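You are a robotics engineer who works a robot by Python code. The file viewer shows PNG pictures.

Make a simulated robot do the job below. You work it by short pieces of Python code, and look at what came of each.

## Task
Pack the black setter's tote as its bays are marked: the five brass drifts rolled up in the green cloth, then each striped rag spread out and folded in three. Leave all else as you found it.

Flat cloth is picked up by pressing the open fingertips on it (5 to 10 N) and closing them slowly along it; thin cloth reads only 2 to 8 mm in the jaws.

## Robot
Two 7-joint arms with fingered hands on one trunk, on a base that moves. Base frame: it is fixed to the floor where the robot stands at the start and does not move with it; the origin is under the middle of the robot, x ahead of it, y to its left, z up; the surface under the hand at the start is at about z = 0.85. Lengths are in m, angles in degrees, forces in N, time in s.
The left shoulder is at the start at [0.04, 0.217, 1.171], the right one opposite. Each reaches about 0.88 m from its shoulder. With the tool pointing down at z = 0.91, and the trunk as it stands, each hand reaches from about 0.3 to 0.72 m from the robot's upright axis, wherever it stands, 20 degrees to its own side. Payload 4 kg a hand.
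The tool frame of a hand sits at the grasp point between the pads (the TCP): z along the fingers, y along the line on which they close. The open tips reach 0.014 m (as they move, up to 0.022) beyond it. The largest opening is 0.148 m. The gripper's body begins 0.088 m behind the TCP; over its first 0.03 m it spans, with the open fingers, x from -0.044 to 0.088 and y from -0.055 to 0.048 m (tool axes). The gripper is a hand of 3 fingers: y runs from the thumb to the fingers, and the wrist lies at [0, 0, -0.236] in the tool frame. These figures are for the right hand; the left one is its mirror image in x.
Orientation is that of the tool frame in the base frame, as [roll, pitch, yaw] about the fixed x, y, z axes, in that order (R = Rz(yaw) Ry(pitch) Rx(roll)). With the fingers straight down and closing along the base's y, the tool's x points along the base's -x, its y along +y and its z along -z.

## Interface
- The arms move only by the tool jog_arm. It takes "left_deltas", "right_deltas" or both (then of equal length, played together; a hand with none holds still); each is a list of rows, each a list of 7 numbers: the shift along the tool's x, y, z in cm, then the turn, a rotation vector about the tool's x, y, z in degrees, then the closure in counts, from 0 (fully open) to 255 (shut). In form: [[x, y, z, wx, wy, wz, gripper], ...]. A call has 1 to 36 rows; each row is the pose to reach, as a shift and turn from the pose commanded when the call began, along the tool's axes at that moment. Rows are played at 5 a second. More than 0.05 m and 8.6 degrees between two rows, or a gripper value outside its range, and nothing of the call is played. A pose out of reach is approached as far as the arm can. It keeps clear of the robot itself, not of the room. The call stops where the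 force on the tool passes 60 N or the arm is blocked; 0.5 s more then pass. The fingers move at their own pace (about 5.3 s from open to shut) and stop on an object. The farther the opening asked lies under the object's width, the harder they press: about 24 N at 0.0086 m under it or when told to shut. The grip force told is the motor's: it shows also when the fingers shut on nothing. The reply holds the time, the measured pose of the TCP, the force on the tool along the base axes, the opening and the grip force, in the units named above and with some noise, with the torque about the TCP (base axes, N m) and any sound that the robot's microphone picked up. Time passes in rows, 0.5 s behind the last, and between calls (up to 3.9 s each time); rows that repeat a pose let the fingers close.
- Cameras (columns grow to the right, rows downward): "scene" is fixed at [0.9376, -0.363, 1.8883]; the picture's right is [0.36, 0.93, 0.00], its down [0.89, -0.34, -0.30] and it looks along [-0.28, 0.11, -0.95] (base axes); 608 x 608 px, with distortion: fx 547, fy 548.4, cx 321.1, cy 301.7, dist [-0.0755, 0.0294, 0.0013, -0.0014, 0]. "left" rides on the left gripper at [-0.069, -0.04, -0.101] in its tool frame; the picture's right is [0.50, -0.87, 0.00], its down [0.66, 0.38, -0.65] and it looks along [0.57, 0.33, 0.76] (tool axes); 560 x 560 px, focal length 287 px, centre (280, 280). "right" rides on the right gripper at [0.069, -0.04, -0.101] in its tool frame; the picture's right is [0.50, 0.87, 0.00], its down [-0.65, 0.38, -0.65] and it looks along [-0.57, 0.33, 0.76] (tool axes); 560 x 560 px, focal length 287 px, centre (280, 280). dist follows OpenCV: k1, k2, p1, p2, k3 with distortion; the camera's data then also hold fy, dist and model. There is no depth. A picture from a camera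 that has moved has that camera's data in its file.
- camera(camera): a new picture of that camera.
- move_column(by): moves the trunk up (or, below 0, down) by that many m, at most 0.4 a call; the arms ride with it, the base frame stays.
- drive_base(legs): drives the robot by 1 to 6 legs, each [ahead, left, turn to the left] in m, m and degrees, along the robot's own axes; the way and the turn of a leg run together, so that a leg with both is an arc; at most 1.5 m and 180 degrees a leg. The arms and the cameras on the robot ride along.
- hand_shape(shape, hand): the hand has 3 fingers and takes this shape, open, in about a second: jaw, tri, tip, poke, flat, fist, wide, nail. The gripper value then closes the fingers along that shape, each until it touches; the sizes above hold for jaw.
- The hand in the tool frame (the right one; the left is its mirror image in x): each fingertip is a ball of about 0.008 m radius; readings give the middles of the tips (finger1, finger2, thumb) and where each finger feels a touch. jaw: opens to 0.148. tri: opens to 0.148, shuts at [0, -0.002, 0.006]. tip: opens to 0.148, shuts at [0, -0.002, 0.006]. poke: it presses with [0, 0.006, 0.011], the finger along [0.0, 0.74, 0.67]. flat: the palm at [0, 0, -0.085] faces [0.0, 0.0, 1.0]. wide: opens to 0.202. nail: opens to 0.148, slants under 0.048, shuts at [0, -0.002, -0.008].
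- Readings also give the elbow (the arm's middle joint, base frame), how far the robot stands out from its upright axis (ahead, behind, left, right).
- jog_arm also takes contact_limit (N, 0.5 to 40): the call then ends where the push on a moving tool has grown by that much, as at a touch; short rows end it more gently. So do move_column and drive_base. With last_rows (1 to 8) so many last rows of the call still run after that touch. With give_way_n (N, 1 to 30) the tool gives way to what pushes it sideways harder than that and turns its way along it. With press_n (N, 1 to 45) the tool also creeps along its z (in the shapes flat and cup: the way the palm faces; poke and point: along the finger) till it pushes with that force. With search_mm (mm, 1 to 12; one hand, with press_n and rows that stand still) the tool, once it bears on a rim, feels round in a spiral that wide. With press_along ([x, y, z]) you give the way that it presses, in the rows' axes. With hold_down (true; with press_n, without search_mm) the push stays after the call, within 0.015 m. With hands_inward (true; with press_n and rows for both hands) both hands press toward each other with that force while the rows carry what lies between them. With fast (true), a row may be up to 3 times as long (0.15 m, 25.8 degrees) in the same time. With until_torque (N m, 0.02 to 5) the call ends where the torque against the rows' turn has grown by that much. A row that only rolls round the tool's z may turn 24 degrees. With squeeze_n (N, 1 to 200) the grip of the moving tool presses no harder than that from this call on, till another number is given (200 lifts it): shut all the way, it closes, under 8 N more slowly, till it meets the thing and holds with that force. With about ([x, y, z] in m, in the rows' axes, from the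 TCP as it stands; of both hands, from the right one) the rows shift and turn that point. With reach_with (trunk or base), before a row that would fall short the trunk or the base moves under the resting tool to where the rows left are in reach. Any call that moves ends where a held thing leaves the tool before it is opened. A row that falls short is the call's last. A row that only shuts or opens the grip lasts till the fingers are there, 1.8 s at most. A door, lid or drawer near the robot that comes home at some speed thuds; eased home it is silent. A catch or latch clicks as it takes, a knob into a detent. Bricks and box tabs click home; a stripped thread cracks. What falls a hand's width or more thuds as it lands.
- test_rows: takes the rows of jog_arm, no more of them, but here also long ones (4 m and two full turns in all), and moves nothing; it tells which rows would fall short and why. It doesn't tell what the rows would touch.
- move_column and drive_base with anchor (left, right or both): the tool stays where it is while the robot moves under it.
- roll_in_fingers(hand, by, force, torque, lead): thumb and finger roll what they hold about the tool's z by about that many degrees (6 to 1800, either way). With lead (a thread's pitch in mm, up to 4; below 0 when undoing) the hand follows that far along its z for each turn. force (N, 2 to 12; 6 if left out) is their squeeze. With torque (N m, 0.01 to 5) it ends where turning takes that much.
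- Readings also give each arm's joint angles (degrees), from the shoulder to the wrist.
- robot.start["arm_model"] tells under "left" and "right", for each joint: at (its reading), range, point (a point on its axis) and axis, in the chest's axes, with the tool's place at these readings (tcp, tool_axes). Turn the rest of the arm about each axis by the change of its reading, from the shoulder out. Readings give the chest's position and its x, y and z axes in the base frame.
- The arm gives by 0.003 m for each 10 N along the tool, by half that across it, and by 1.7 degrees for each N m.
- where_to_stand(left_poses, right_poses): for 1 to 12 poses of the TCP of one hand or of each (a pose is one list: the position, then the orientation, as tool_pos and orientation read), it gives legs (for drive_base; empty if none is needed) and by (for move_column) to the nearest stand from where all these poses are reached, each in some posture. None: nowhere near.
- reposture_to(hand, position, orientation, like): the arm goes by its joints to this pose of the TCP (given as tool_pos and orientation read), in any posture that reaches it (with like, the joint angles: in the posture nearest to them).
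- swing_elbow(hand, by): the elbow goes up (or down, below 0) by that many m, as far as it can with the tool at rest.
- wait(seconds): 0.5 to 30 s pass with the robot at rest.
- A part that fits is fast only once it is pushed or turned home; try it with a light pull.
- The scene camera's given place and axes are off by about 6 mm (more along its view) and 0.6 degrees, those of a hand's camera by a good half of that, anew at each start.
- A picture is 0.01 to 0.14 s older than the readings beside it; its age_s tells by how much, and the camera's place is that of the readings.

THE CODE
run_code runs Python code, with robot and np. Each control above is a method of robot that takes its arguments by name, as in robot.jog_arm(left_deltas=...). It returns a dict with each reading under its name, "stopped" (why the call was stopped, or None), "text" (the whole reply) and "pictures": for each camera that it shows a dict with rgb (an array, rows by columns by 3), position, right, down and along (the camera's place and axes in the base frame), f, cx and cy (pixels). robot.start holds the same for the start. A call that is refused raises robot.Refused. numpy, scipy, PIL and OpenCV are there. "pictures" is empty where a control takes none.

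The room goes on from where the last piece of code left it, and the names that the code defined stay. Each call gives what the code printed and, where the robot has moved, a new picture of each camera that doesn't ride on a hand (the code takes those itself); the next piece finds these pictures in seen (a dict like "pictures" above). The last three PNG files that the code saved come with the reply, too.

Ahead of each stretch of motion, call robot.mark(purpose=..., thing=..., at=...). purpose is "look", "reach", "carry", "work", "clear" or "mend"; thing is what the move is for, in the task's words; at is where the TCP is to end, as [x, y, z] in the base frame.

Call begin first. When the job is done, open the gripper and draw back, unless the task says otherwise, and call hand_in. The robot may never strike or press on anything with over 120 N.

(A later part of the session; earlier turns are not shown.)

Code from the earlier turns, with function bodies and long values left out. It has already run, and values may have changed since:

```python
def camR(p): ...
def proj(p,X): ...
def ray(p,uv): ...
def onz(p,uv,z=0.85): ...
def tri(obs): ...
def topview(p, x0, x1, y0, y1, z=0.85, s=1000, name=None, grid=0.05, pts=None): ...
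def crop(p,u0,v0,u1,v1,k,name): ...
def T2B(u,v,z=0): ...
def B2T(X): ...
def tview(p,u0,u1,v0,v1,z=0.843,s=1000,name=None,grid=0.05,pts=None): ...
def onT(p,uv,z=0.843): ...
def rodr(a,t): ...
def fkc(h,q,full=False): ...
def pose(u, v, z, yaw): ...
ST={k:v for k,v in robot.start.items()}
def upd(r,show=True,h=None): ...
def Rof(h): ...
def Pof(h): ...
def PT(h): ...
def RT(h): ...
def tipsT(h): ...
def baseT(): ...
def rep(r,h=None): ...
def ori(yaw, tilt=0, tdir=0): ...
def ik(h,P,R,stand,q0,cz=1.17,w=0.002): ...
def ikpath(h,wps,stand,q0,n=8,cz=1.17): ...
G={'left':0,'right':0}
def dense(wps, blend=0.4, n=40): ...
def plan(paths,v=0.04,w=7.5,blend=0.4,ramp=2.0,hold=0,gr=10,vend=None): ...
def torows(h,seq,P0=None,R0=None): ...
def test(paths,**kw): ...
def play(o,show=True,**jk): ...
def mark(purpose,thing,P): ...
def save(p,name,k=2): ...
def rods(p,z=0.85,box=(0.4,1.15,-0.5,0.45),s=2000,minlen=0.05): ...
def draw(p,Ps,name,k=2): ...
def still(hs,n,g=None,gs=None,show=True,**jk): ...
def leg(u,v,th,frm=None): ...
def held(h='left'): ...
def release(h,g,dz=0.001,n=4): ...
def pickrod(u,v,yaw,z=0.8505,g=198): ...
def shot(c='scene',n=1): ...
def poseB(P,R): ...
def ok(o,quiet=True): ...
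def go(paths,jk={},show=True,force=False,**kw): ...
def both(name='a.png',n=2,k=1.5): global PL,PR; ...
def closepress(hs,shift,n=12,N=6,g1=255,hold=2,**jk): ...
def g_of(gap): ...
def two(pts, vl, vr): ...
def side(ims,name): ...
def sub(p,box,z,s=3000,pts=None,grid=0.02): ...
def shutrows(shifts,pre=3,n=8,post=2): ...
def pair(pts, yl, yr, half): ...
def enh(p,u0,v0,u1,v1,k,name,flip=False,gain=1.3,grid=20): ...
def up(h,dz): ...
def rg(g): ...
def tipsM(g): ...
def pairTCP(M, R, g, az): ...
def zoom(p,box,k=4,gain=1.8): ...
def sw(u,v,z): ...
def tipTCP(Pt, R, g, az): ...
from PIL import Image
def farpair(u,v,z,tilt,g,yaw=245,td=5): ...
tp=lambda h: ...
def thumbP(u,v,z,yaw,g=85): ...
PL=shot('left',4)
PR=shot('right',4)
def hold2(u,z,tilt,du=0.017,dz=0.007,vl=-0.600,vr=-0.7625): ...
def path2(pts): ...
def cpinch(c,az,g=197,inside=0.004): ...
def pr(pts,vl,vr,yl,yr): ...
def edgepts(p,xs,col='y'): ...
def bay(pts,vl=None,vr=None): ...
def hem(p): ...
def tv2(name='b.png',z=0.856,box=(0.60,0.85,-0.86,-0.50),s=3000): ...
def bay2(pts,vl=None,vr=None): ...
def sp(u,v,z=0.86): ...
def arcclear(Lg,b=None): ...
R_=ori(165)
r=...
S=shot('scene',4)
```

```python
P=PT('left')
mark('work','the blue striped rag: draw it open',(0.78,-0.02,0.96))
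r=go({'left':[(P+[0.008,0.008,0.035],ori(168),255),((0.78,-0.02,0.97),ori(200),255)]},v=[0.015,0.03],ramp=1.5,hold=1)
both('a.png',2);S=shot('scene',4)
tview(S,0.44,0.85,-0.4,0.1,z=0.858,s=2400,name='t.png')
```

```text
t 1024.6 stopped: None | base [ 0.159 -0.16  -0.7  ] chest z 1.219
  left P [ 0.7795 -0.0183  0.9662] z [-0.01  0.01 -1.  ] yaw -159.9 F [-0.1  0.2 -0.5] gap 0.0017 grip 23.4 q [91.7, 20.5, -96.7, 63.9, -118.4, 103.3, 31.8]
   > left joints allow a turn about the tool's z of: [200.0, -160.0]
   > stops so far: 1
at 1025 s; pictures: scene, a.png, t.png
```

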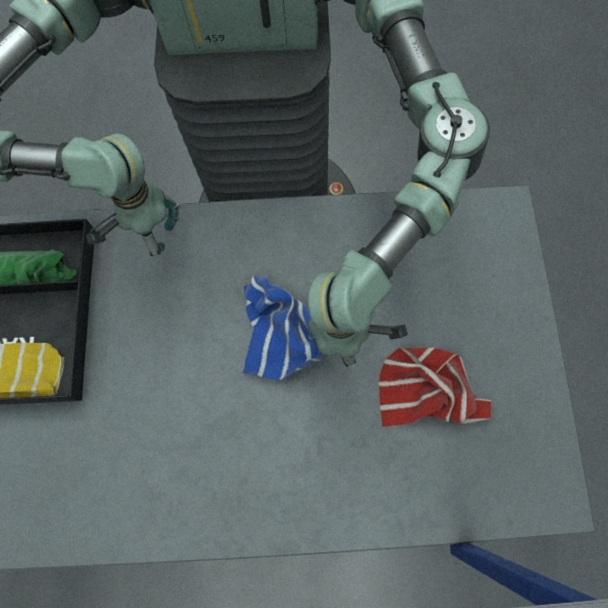

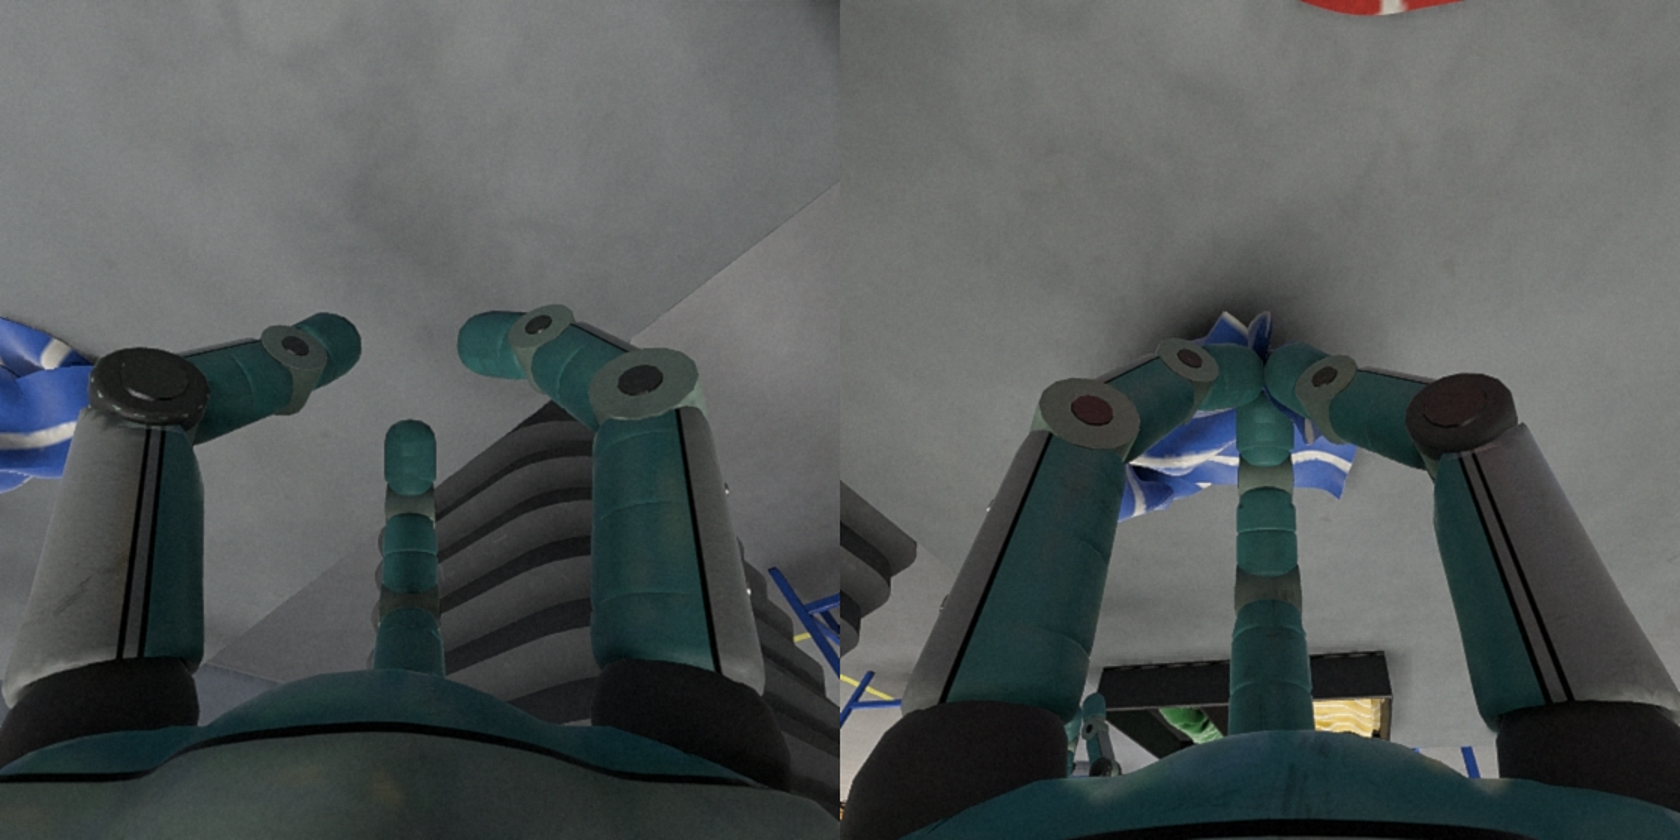

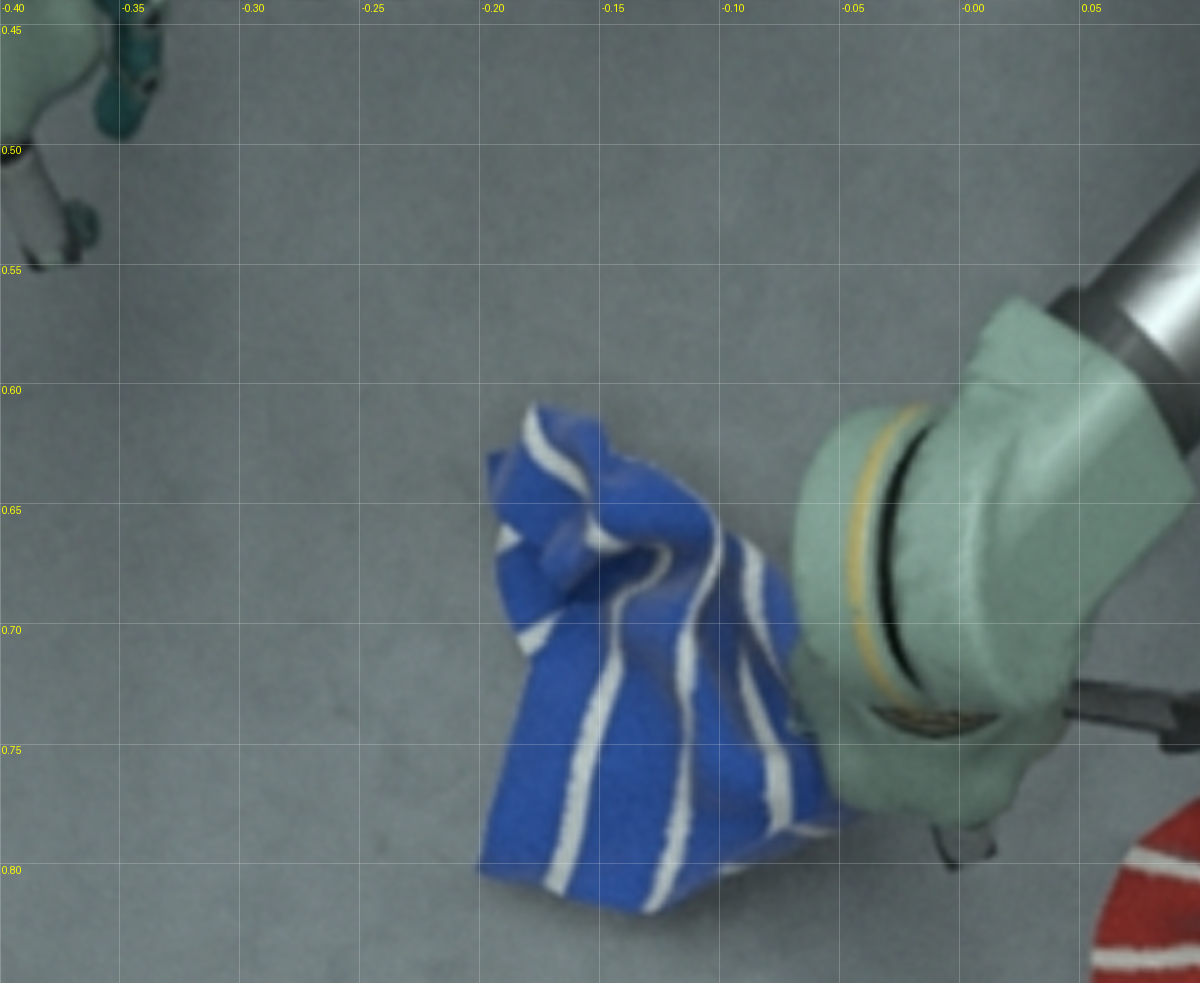

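```python
mark('reach','the blue striped rag: its second corner',(0.786,-0.173,0.868))
pp={'right':[((0.72,-0.23,0.95),ori(140),194),((0.778,-0.18,0.915),ori(122),194)],
    'left':[((0.78,-0.008,0.95),ori(200),255),((0.78,0.002,0.935),ori(200),255)]}
o=plan(pp,v=0.04,hold=1)
if ok(o,False):
    r=play(o)
    both('a.png',3)
    side([zoom(PR,(100,100,400,400),3,1.4),sub(PR,(0.72,0.84,-0.24,-0.09),0.854,s=6000,grid=0.01)],'b.png')
```

```text
13 rows; every row is in reach
t 1028.4 stopped: None | base [ 0.159 -0.16  -0.7  ] chest z 1.219
  left P [7.796e-01 8.000e-04 9.351e-01] z [ 0. -0. -1.] yaw -160.0 F [-0.2  0.9  0.3] gap 0.0017 grip 24.3 q [88.5, 23.0, -96.3, 65.2, -119.1, 99.5, 32.5]
  right P [ 0.7789 -0.1807  0.9153] z [ 0.   -0.01 -1.  ] yaw 121.8 F [ 0.4 -0.6 -0.2] gap 0.0348 grip 0.2 q [82.7, 1.1, -87.6, 47.8, -130.4, 104.8, 71.1]
   > left joints allow a turn about the tool's z of: [200.0, -160.0]
   > right joints allow a turn about the tool's z of: [110.0, -240.0]
   > stops so far: 1
at 1028 s; pictures: scene, a.png, b.png
```

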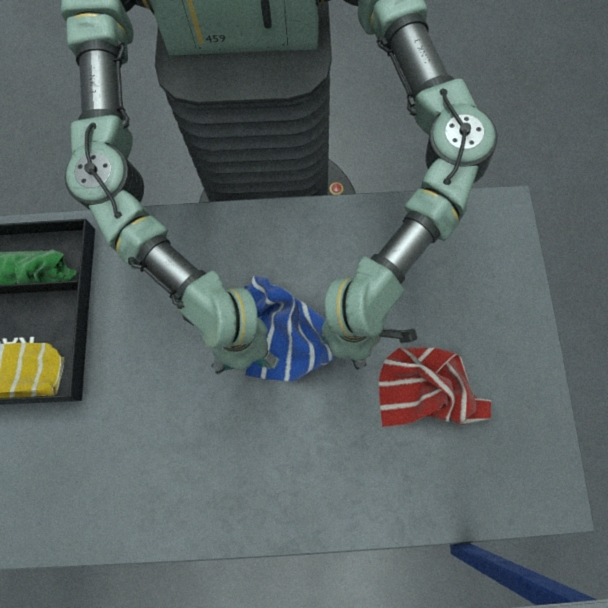

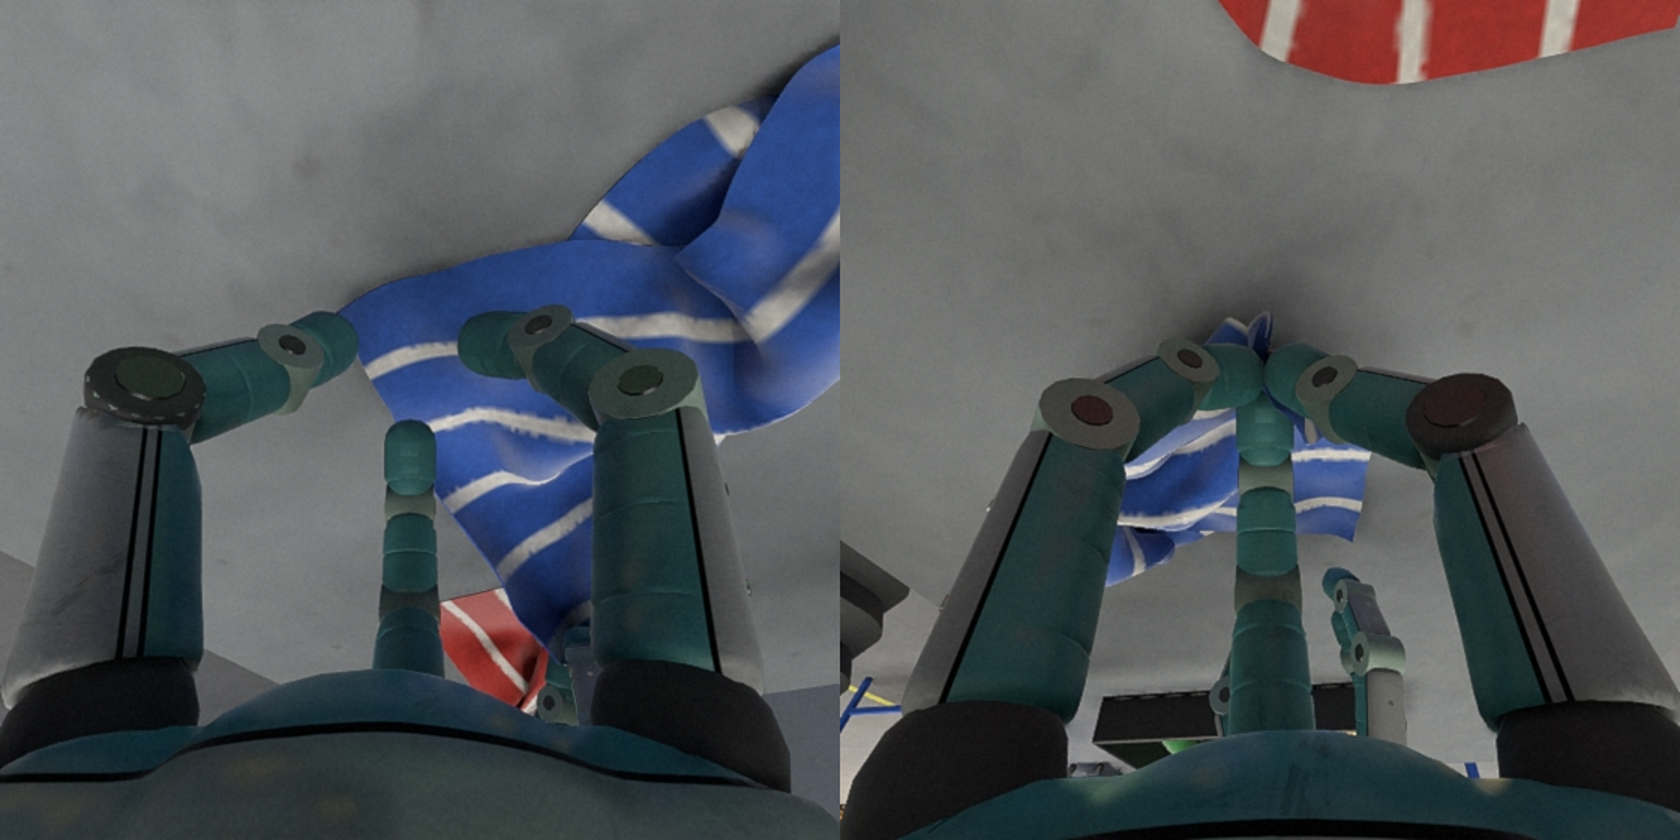

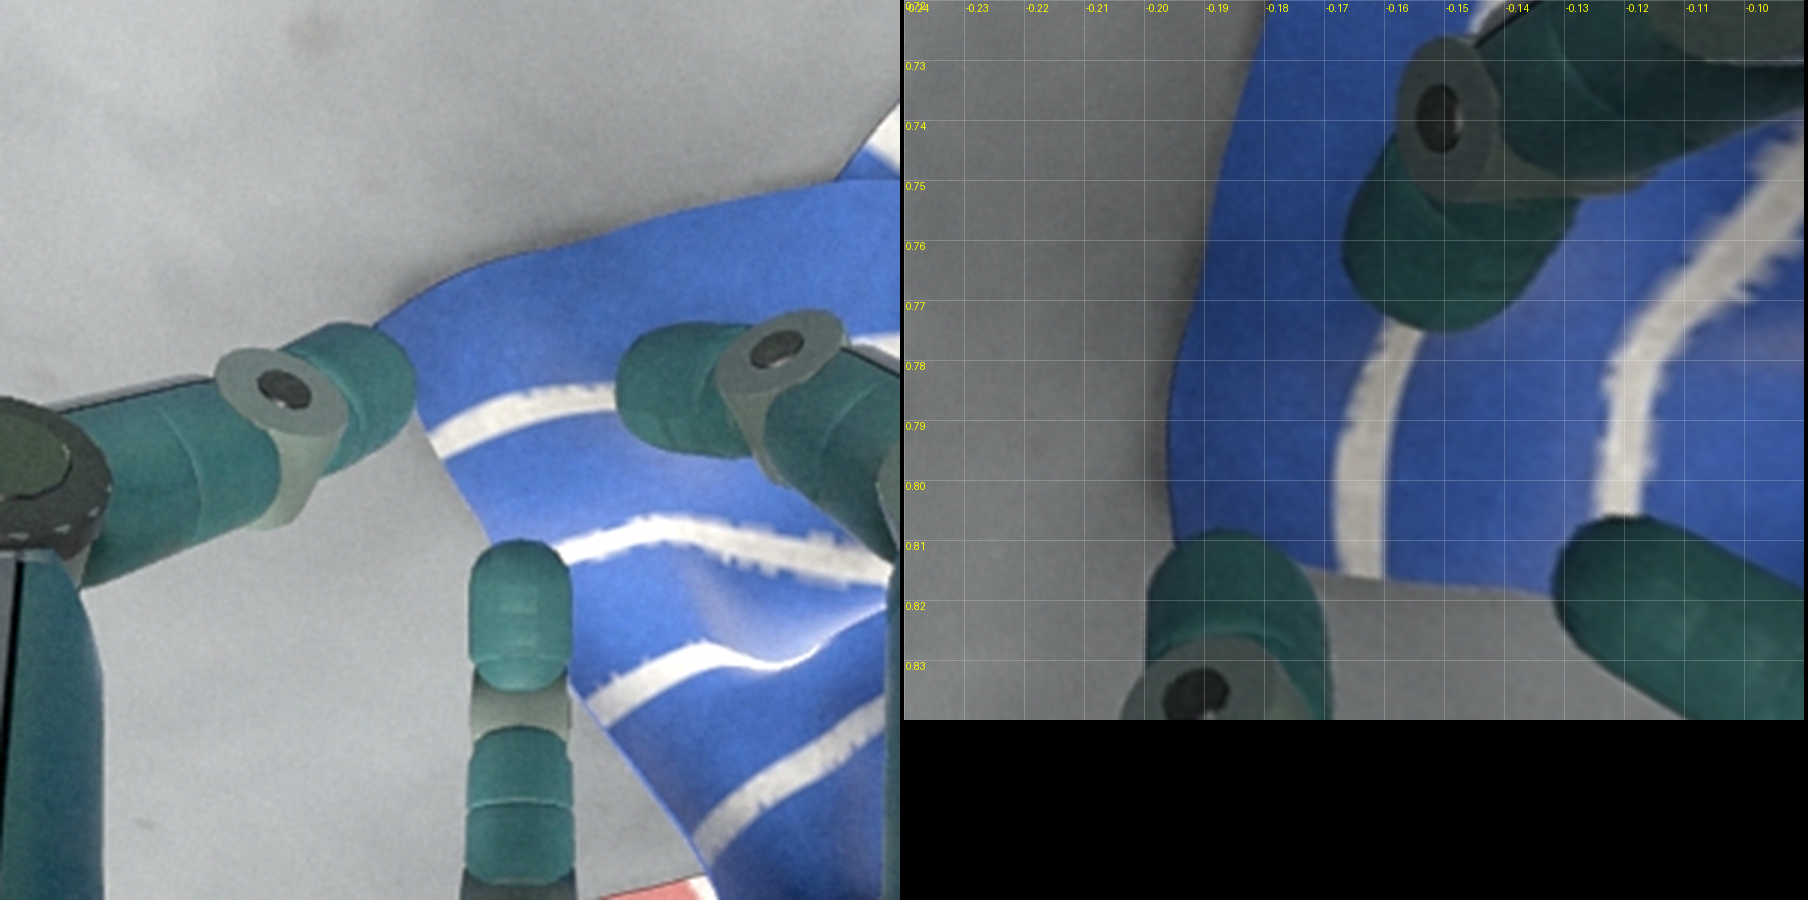

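```python
R_=ori(124)
r=go({'right':[((0.790,-0.169,0.89),R_,194),((0.790,-0.168,0.870),R_,194)]},v=0.02,show=False);print(r['stopped'])
r=play(shutrows({'right':(0,0,0)},pre=3,n=8),press_n=8)
both('a.png',1)
```

```text
None
t 1035.0 stopped: None | base [ 0.159 -0.16  -0.7  ] chest z 1.2191
  right P [ 0.7895 -0.1673  0.8652] z [ 0.  0. -1.] yaw 123.8 F [-0.5 -1.1  7.6] gap 0.0021 grip 24.5 q [78.3, -6.4, -87.7, 31.2, -129.1, 98.0, 63.4]
   > left_mean force: [0.23, 0.2, 0.32]
   > right_mean force: [-0.35, -0.89, 7.07]
   > right joints allow a turn about the tool's z of: [110.0, -230.0]
   > stops so far: 1
at 1035 s; pictures: scene, a.png
```

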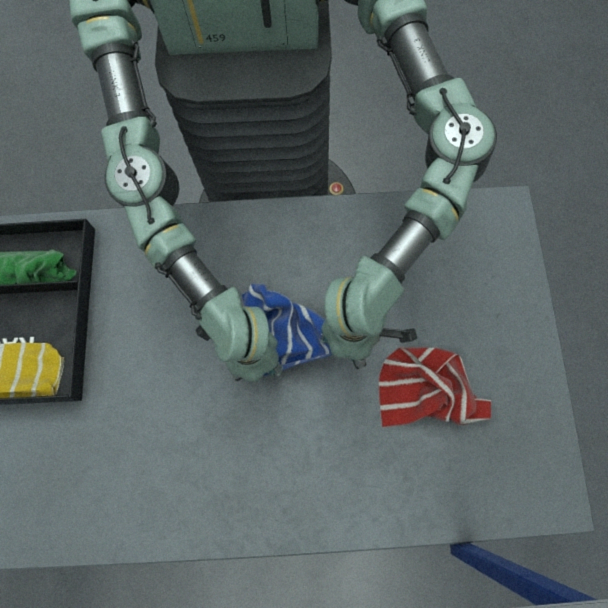

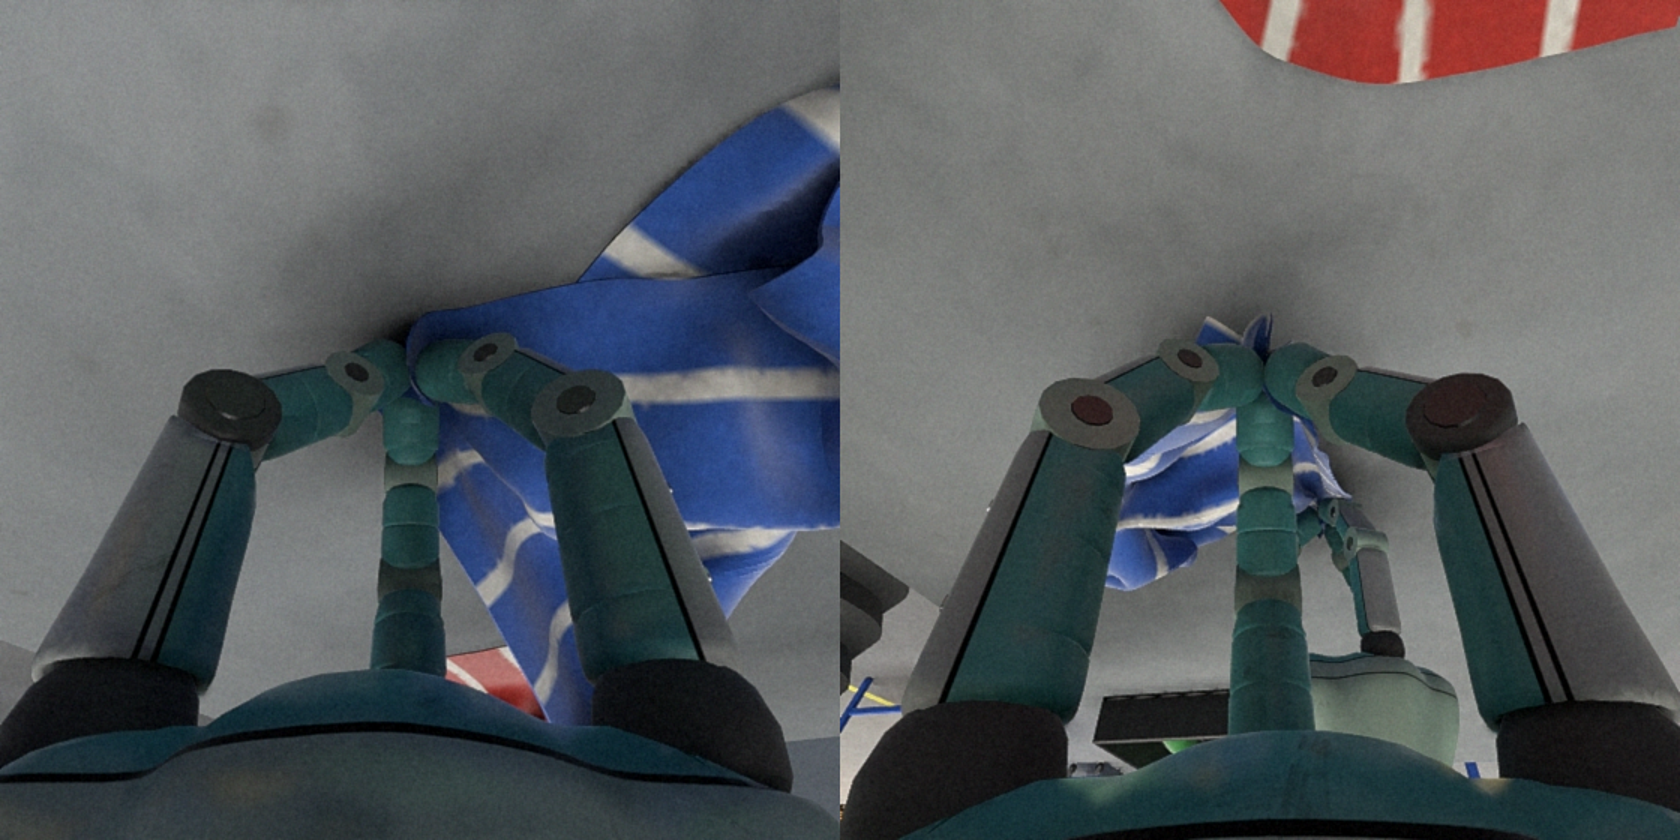

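```python
print(PT('left'),PT('right'),baseT(),G)
```

```text
[7.79152034e-01 7.26103974e-04 9.35300000e-01] [ 0.78954354 -0.16729686  0.8652    ] [ 0.15934087 -0.16001008 -0.7       ] {'left': 255, 'right': 255}
at 1035 s; pictures: none, as the robot has not moved
```

```python
S=shot('scene',3)
tview(S,0.40,1.10,-0.70,0.42,z=0.853,s=1100,name='b.png')
both('a.png')
print(ST['text'] if 'text' in ST else ST.keys())
```

```text
clock: 1035.0
left_tool_pos: [0.7429, -0.2349, 0.9353]
left_orientation: [-179.9, -0.2, -87.6]
left_wrist_force: [0.3, 0.2, 0.4]
left_mean force: [0.23, 0.2, 0.32]
left_ft_torque: [-0.04, 0.09, 0.01]
left_finger_gap: 0.0017
left_grip_force: 24.2
left_shape: jaw
left_fingertips: [[-0.0068, 0.0063, 0.0057], [0.006, 0.005, 0.0061], [0.0001, -0.0065, 0.0052]]
left_joint angles: [88.5, 22.9, -96.4, 64.9, -119.1, 99.5, 32.3]
left_elbow: [0.575, -0.008, 1.207]
right_tool_pos: [0.702, -0.3982, 0.8652]
right_orientation: [179.9, 0.1, -163.8]
right_wrist_force: [-0.8, -0.9, 7.6]
right_mean force: [-0.35, -0.89, 7.07]
right_ft_torque: [0.09, 0.03, 0.01]
right_finger_gap: 0.0021
right_grip_force: 24.5
right_shape: jaw
right_fingertips: [[0.0086, 0.0064, 0.0043], [-0.0082, 0.0053, 0.0057], [0.0005, -0.0076, 0.0063]]
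right_joint angles: [78.3, -6.4, -87.7, 31.2, -129.1, 98.0, 63.4]
right_elbow: [0.428, -0.462, 1.148]
right joints allow a turn about the tool's z of: [110.0, -230.0]
trunk travel left (down, up): [-0.39, 0.115]
robot x, y, heading: [0.1035, -0.2007, -18.3]
stands out: [0.68, 0.28, 0.4, 0.28]
chest position: [0.1079, -0.2002, 1.2191]
chest axes: [[0.9486, -0.3166, -0.0046], [0.3166, 0.9486, -0.0008], [0.0046, -0.0007, 1.0]]
stops so far: 1
at 1035 s; pictures: b.png, a.png
```

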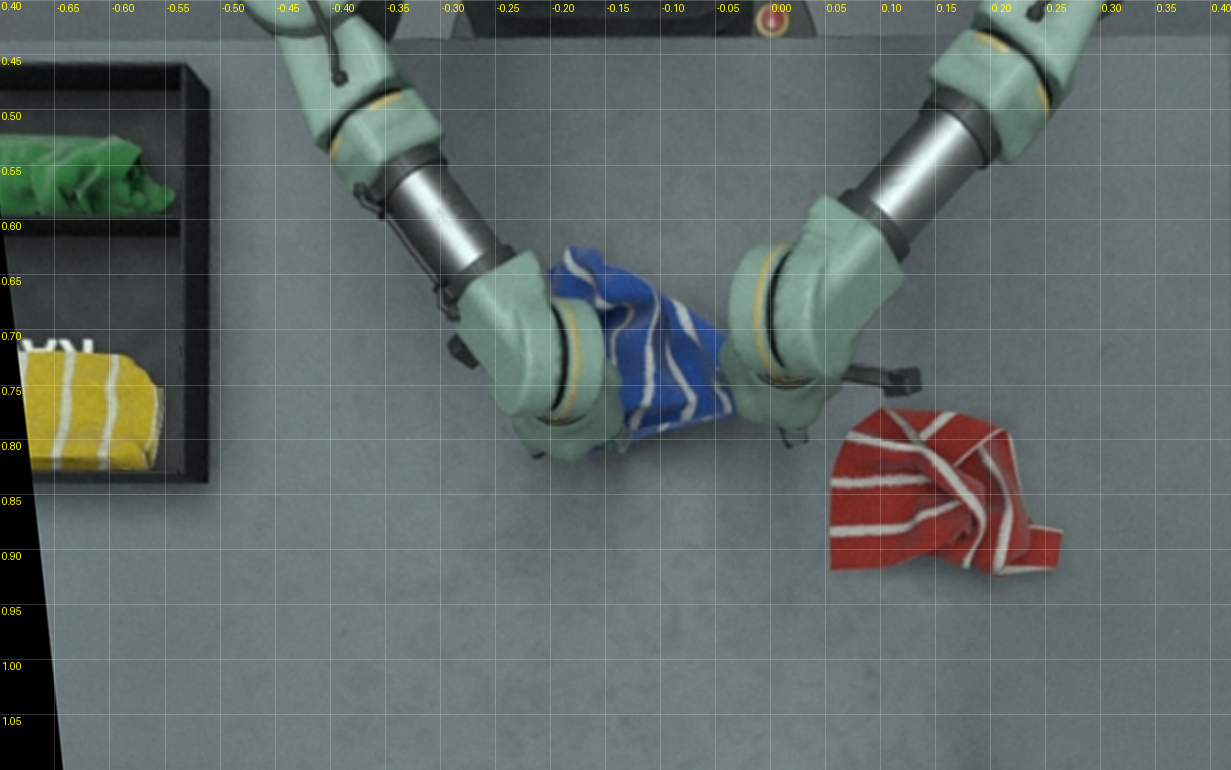

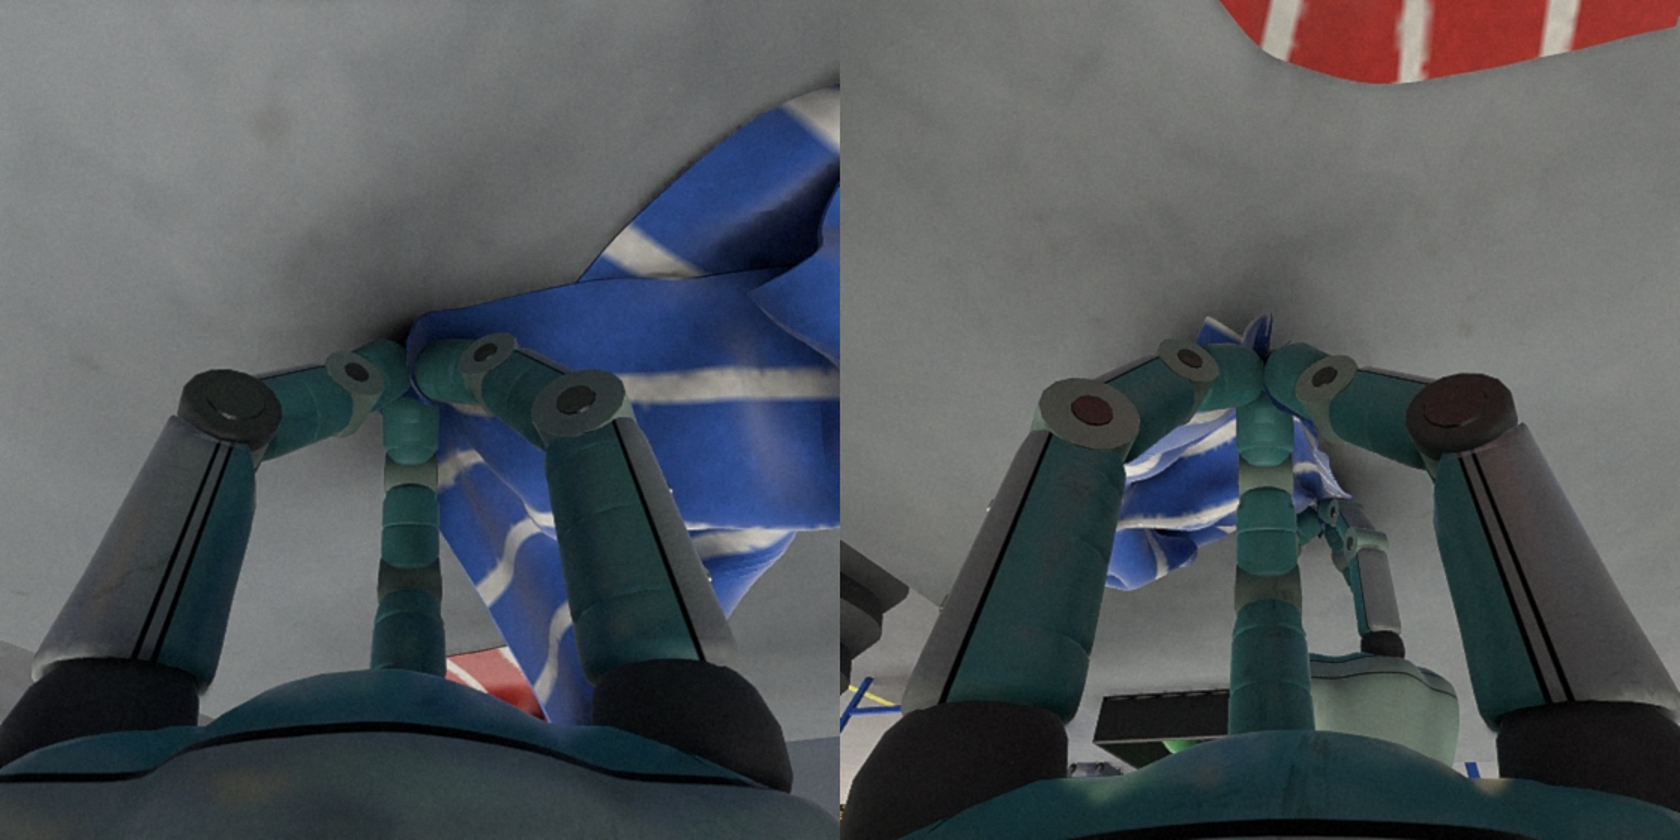

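```python
mark('work','blue rag (spread out)',(0.75,-0.195,0.99))
r=go({'right':[((0.787,-0.170,0.90),ori(124),255),((0.75,-0.195,0.99),ori(130),255)],
      'left':[((0.778,0.0,0.945),ori(200),255),((0.75,-0.012,0.99),ori(202),255)]},v=0.016,hold=2)
S=shot('scene',2)
tview(S,0.40,1.10,-0.70,0.42,z=0.853,s=1100,name='b.png')
both('a.png')
```

```text
t 1038.6 stopped: None | base [ 0.159 -0.16  -0.7  ] chest z 1.219
  left P [ 0.7509 -0.0116  0.9899] z [ 0. -0. -1.] yaw -158.1 F [ 0.3 -0.   0. ] gap 0.0017 grip 24.0 q [94.1, 25.9, -95.6, 75.9, -118.7, 104.8, 39.4]
  right P [ 0.7504 -0.1959  0.9857] z [-0. -0. -1.] yaw 130.2 F [ 0.1 -0.5 -0.5] gap 0.002 grip 23.8 q [90.1, 8.5, -88.9, 64.2, -126.6, 110.9, 68.6]
   > left_mean force: [0.17, -0.02, 0.15]
   > right_mean force: [-0.21, -0.33, -0.48]
   > left joints allow a turn about the tool's z of: [210.0, -150.0]
   > right joints allow a turn about the tool's z of: [120.0, -240.0]
   > stops so far: 1
at 1039 s; pictures: scene, b.png, a.png
```

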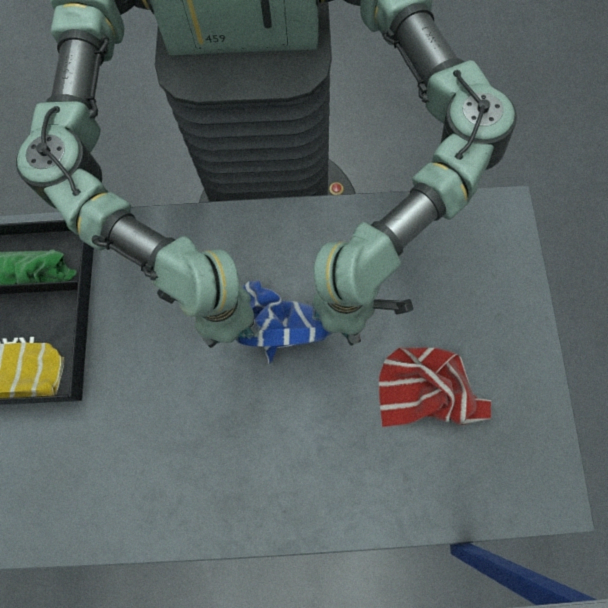

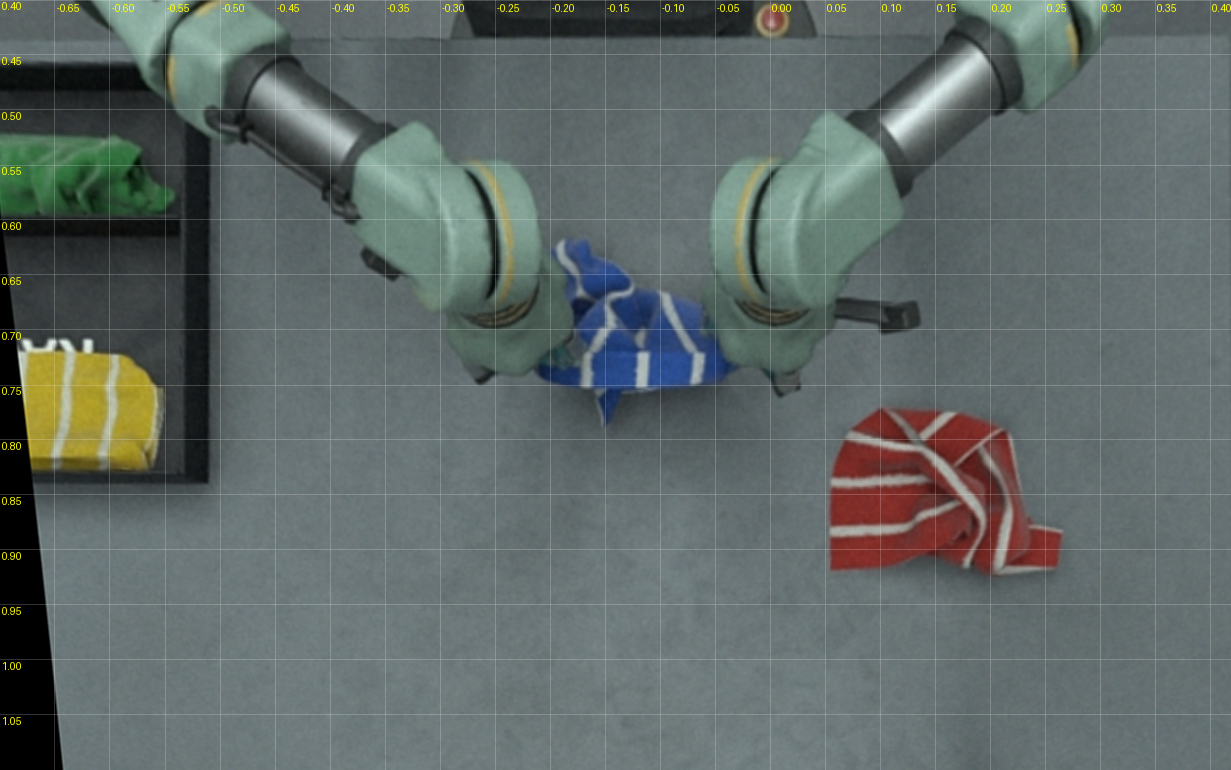

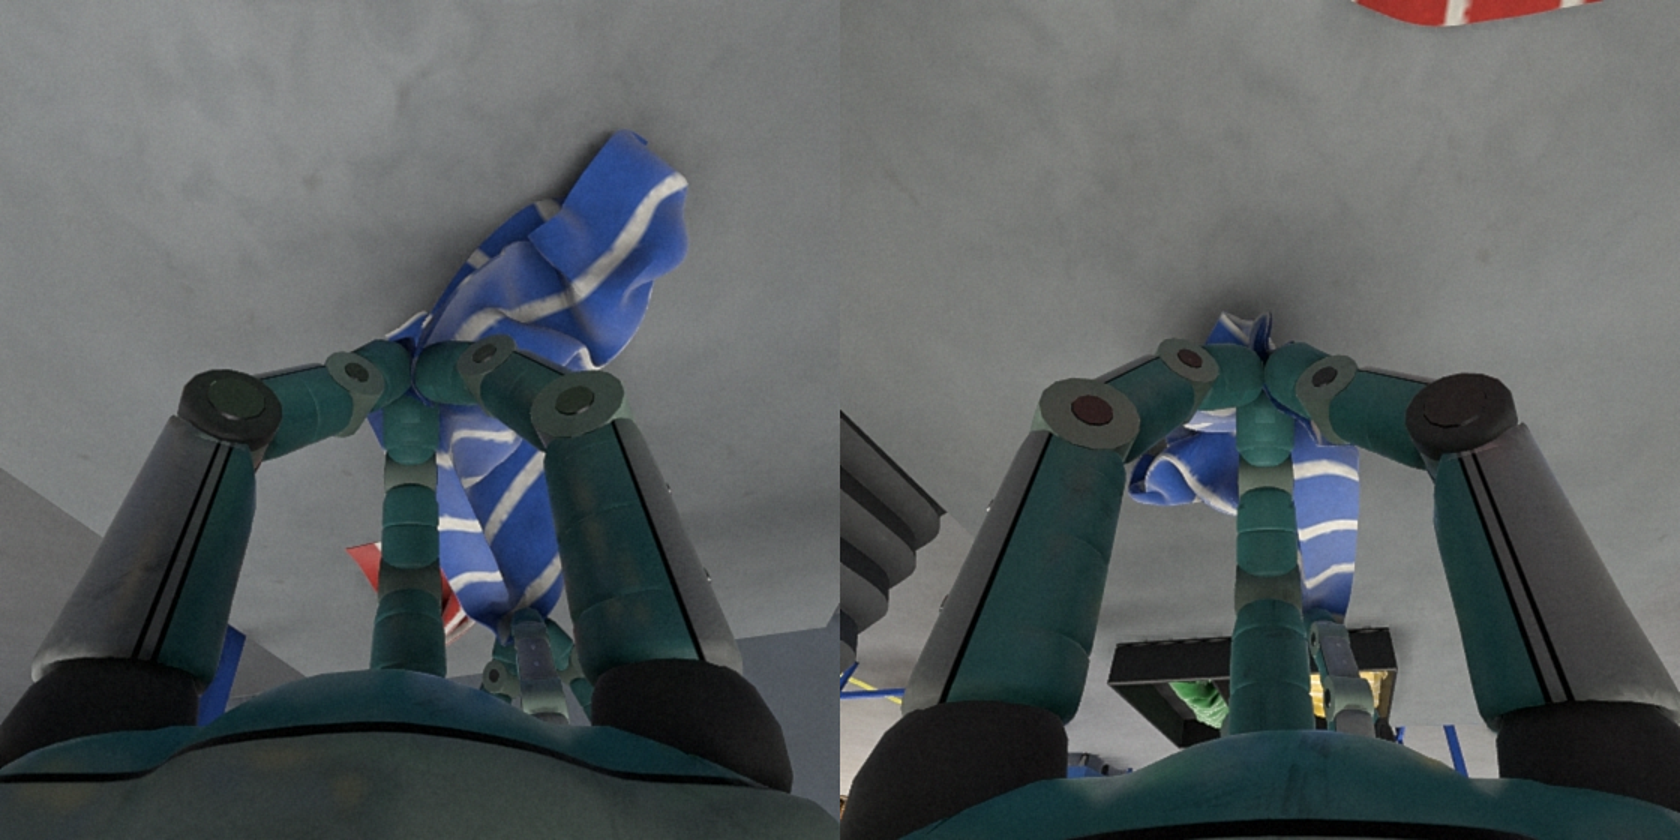

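```python
mark('work','blue rag (spread out)',(0.53,-0.29,1.16))
r=go({'right':[((0.69,-0.225,1.10),ori(133),255),((0.53,-0.288,1.16),ori(135),255)],
      'left':[((0.69,-0.033,1.10),ori(205),255),((0.53,-0.092,1.16),ori(208),255)]},v=0.024,hold=3)
S=shot('scene',2)
zoom(S,(100,150,420,400),3) if False else None
Image.fromarray(S['rgb'][130:400,80:420]).resize((1360,1080),Image.BICUBIC).save('b.png')
both('a.png')
```

```text
t 1042.3 stopped: None | base [ 0.159 -0.16  -0.7  ] chest z 1.2187
  left P [ 0.5302 -0.0944  1.1606] z [-0. -0. -1.] yaw -151.9 F [ 0.  -5.7 -0.2] gap 0.0016 grip 24.2 q [109.0, 24.9, -77.5, 115.9, -108.7, 124.3, 80.6]
  right P [ 0.5296 -0.2891  1.16  ] z [-0.    0.01 -1.  ] yaw 134.9 F [ 0.4  5.3 -0.1] gap 0.002 grip 24.2 q [105.9, 33.1, -73.4, 119.3, -113.4, 131.4, 87.6]
   > left_mean force: [-1.61, -4.96, 0.02]
   > right_mean force: [1.88, 4.87, -0.24]
   > left joints allow a turn about the tool's z of: [250.0, -110.0]
   > right joints allow a turn about the tool's z of: [100.0, -260.0]
   > stops so far: 1
at 1045 s; pictures: scene, b.png, a.png
```

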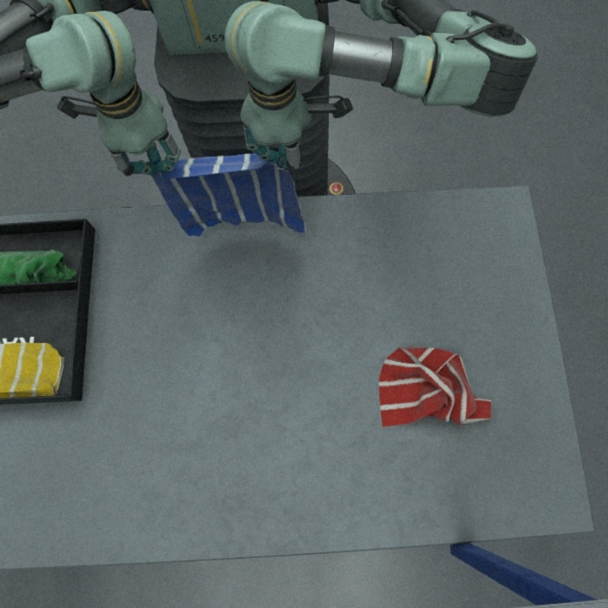

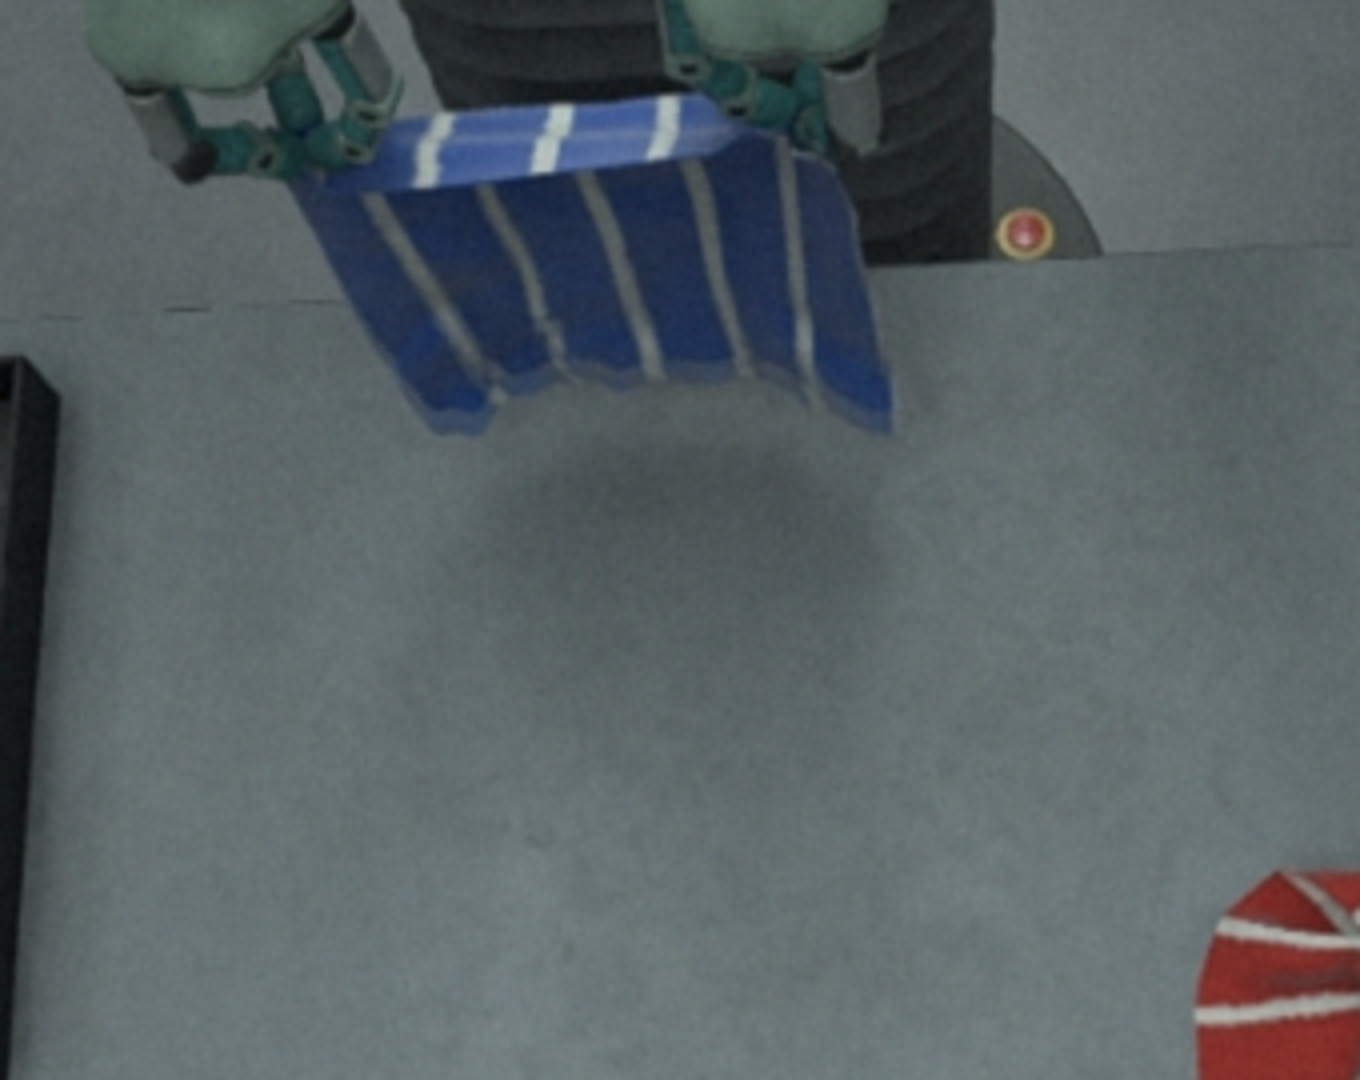

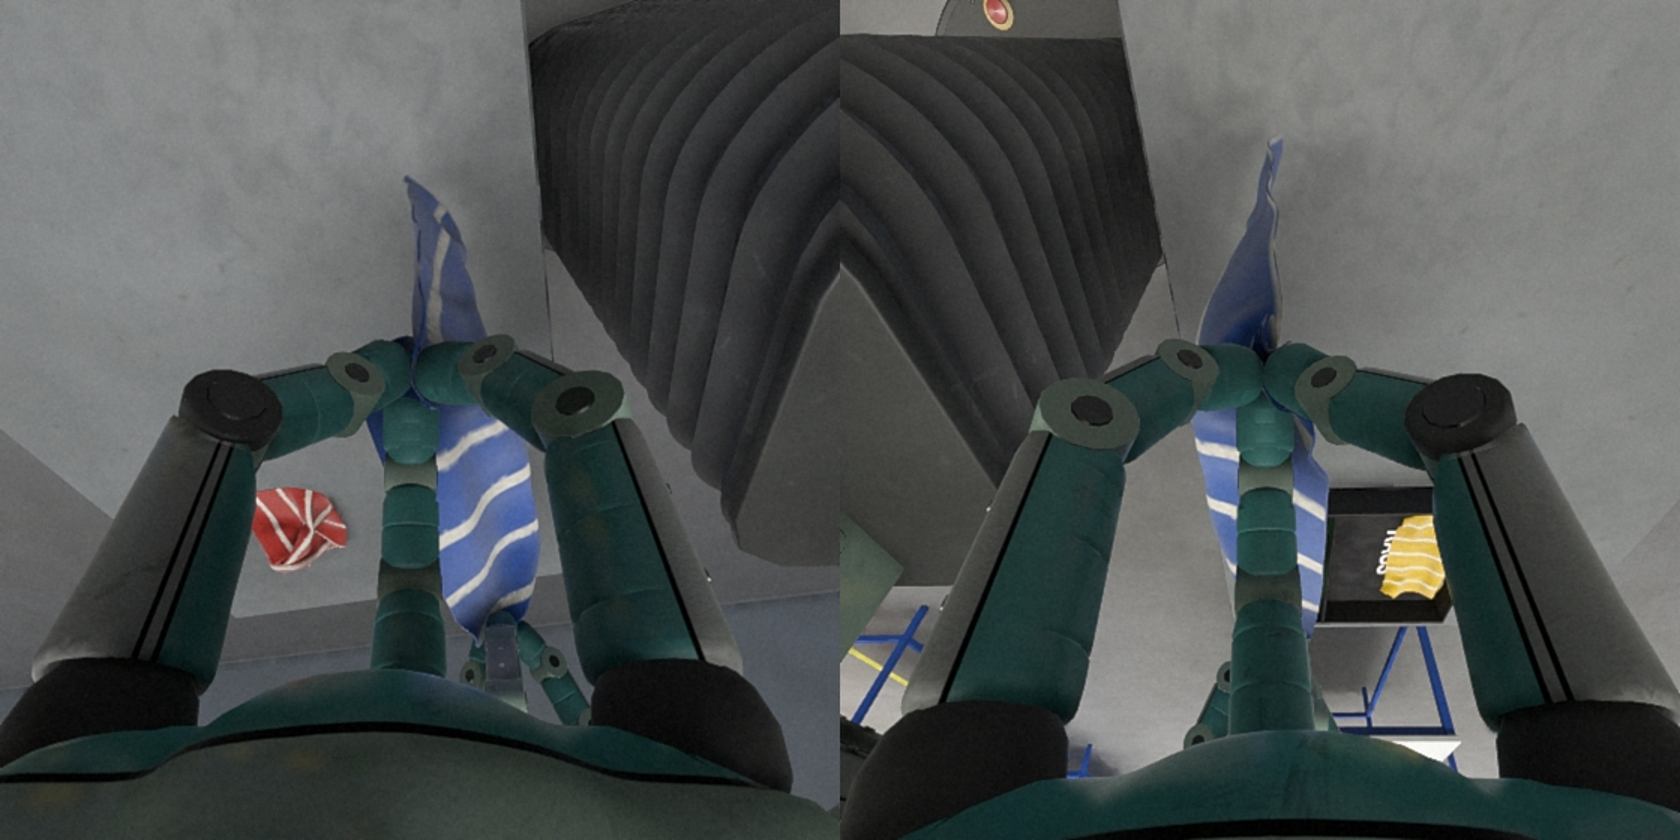

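```python
try:
    print(B2T(tri([(S,(188.7,238)),(PR,(270,118.7))])[0]))
except Exception as e: print(e)
```

```text
[ 0.53869244 -0.29686482  0.90261634]
at 1045 s; pictures: none, as the robot has not moved
```

```python
X,e=tri([(S,(302.5,238)),(PL,(290,93))]);print(B2T(X),e)
X,e=tri([(S,(188.7,238)),(PR,(270,118.7))]);print(B2T(X),e)
for z in (0.90,0.91,0.92): print(onT(S,(242.5,225),z))
```

```text
[ 0.54048214 -0.07176779  0.87330869] [array([1.1, 0.3]), array([-0.5,  2.4])]
[ 0.53869244 -0.29686482  0.90261634] [array([ 0.5, -0.4]), array([-0.9, -0.8])]
[[ 0.51660873 -0.19156723  0.9       ]]
[[ 0.52146417 -0.19026134  0.91      ]]
[[ 0.52631961 -0.18895545  0.92      ]]
at 1045 s; pictures: none, as the robot has not moved
```

```python
mark('work','blue rag (spread out)',(0.80,-0.098,0.872))
vl,vr=-0.098,-0.286
paths={'left':[((0.508,vl,1.152),ori(208),255),((0.565,vl,1.112),ori(207),255),((0.70,vl,0.985),ori(204),255),((0.790,vl,0.895),ori(202),255),((0.803,vl,0.874),ori(202),255)],
       'right':[((0.508,vr,1.130),ori(135),255),((0.562,vr,1.092),ori(135),255),((0.692,vr,0.970),ori(132),255),((0.772,vr,0.890),ori(130),255),((0.782,vr,0.874),ori(130),255)]}
o=plan(paths,v=0.018,hold=1);print(ok(o,False))
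r=play(o)
S=shot('scene',2)
tview(S,0.40,0.95,-0.50,0.15,z=0.853,s=1700,name='b.png')
both('a.png')
```

```text
28 rows; every row is in reach
True
t 1050.5 stopped: None | base [ 0.159 -0.16  -0.7  ] chest z 1.2187
  left P [ 0.8037 -0.0966  0.8736] z [-0.01  0.   -1.  ] yaw -158.1 F [-0.2 -1.3  0.8] gap 0.0016 grip 24.0 q [82.1, 3.5, -96.8, 39.3, -118.1, 95.0, 30.4]
  right P [ 0.7829 -0.2873  0.8737] z [-0.   -0.01 -1.  ] yaw 130.0 F [0.8 1.5 0. ] gap 0.002 grip 23.9 q [79.6, 14.2, -89.7, 55.4, -128.0, 99.1, 60.4]
   > left joints allow a turn about the tool's z of: [200.0, -150.0]
   > right joints allow a turn about the tool's z of: [120.0, -230.0]
   > stops so far: 1
at 1051 s; pictures: scene, b.png, a.png
```

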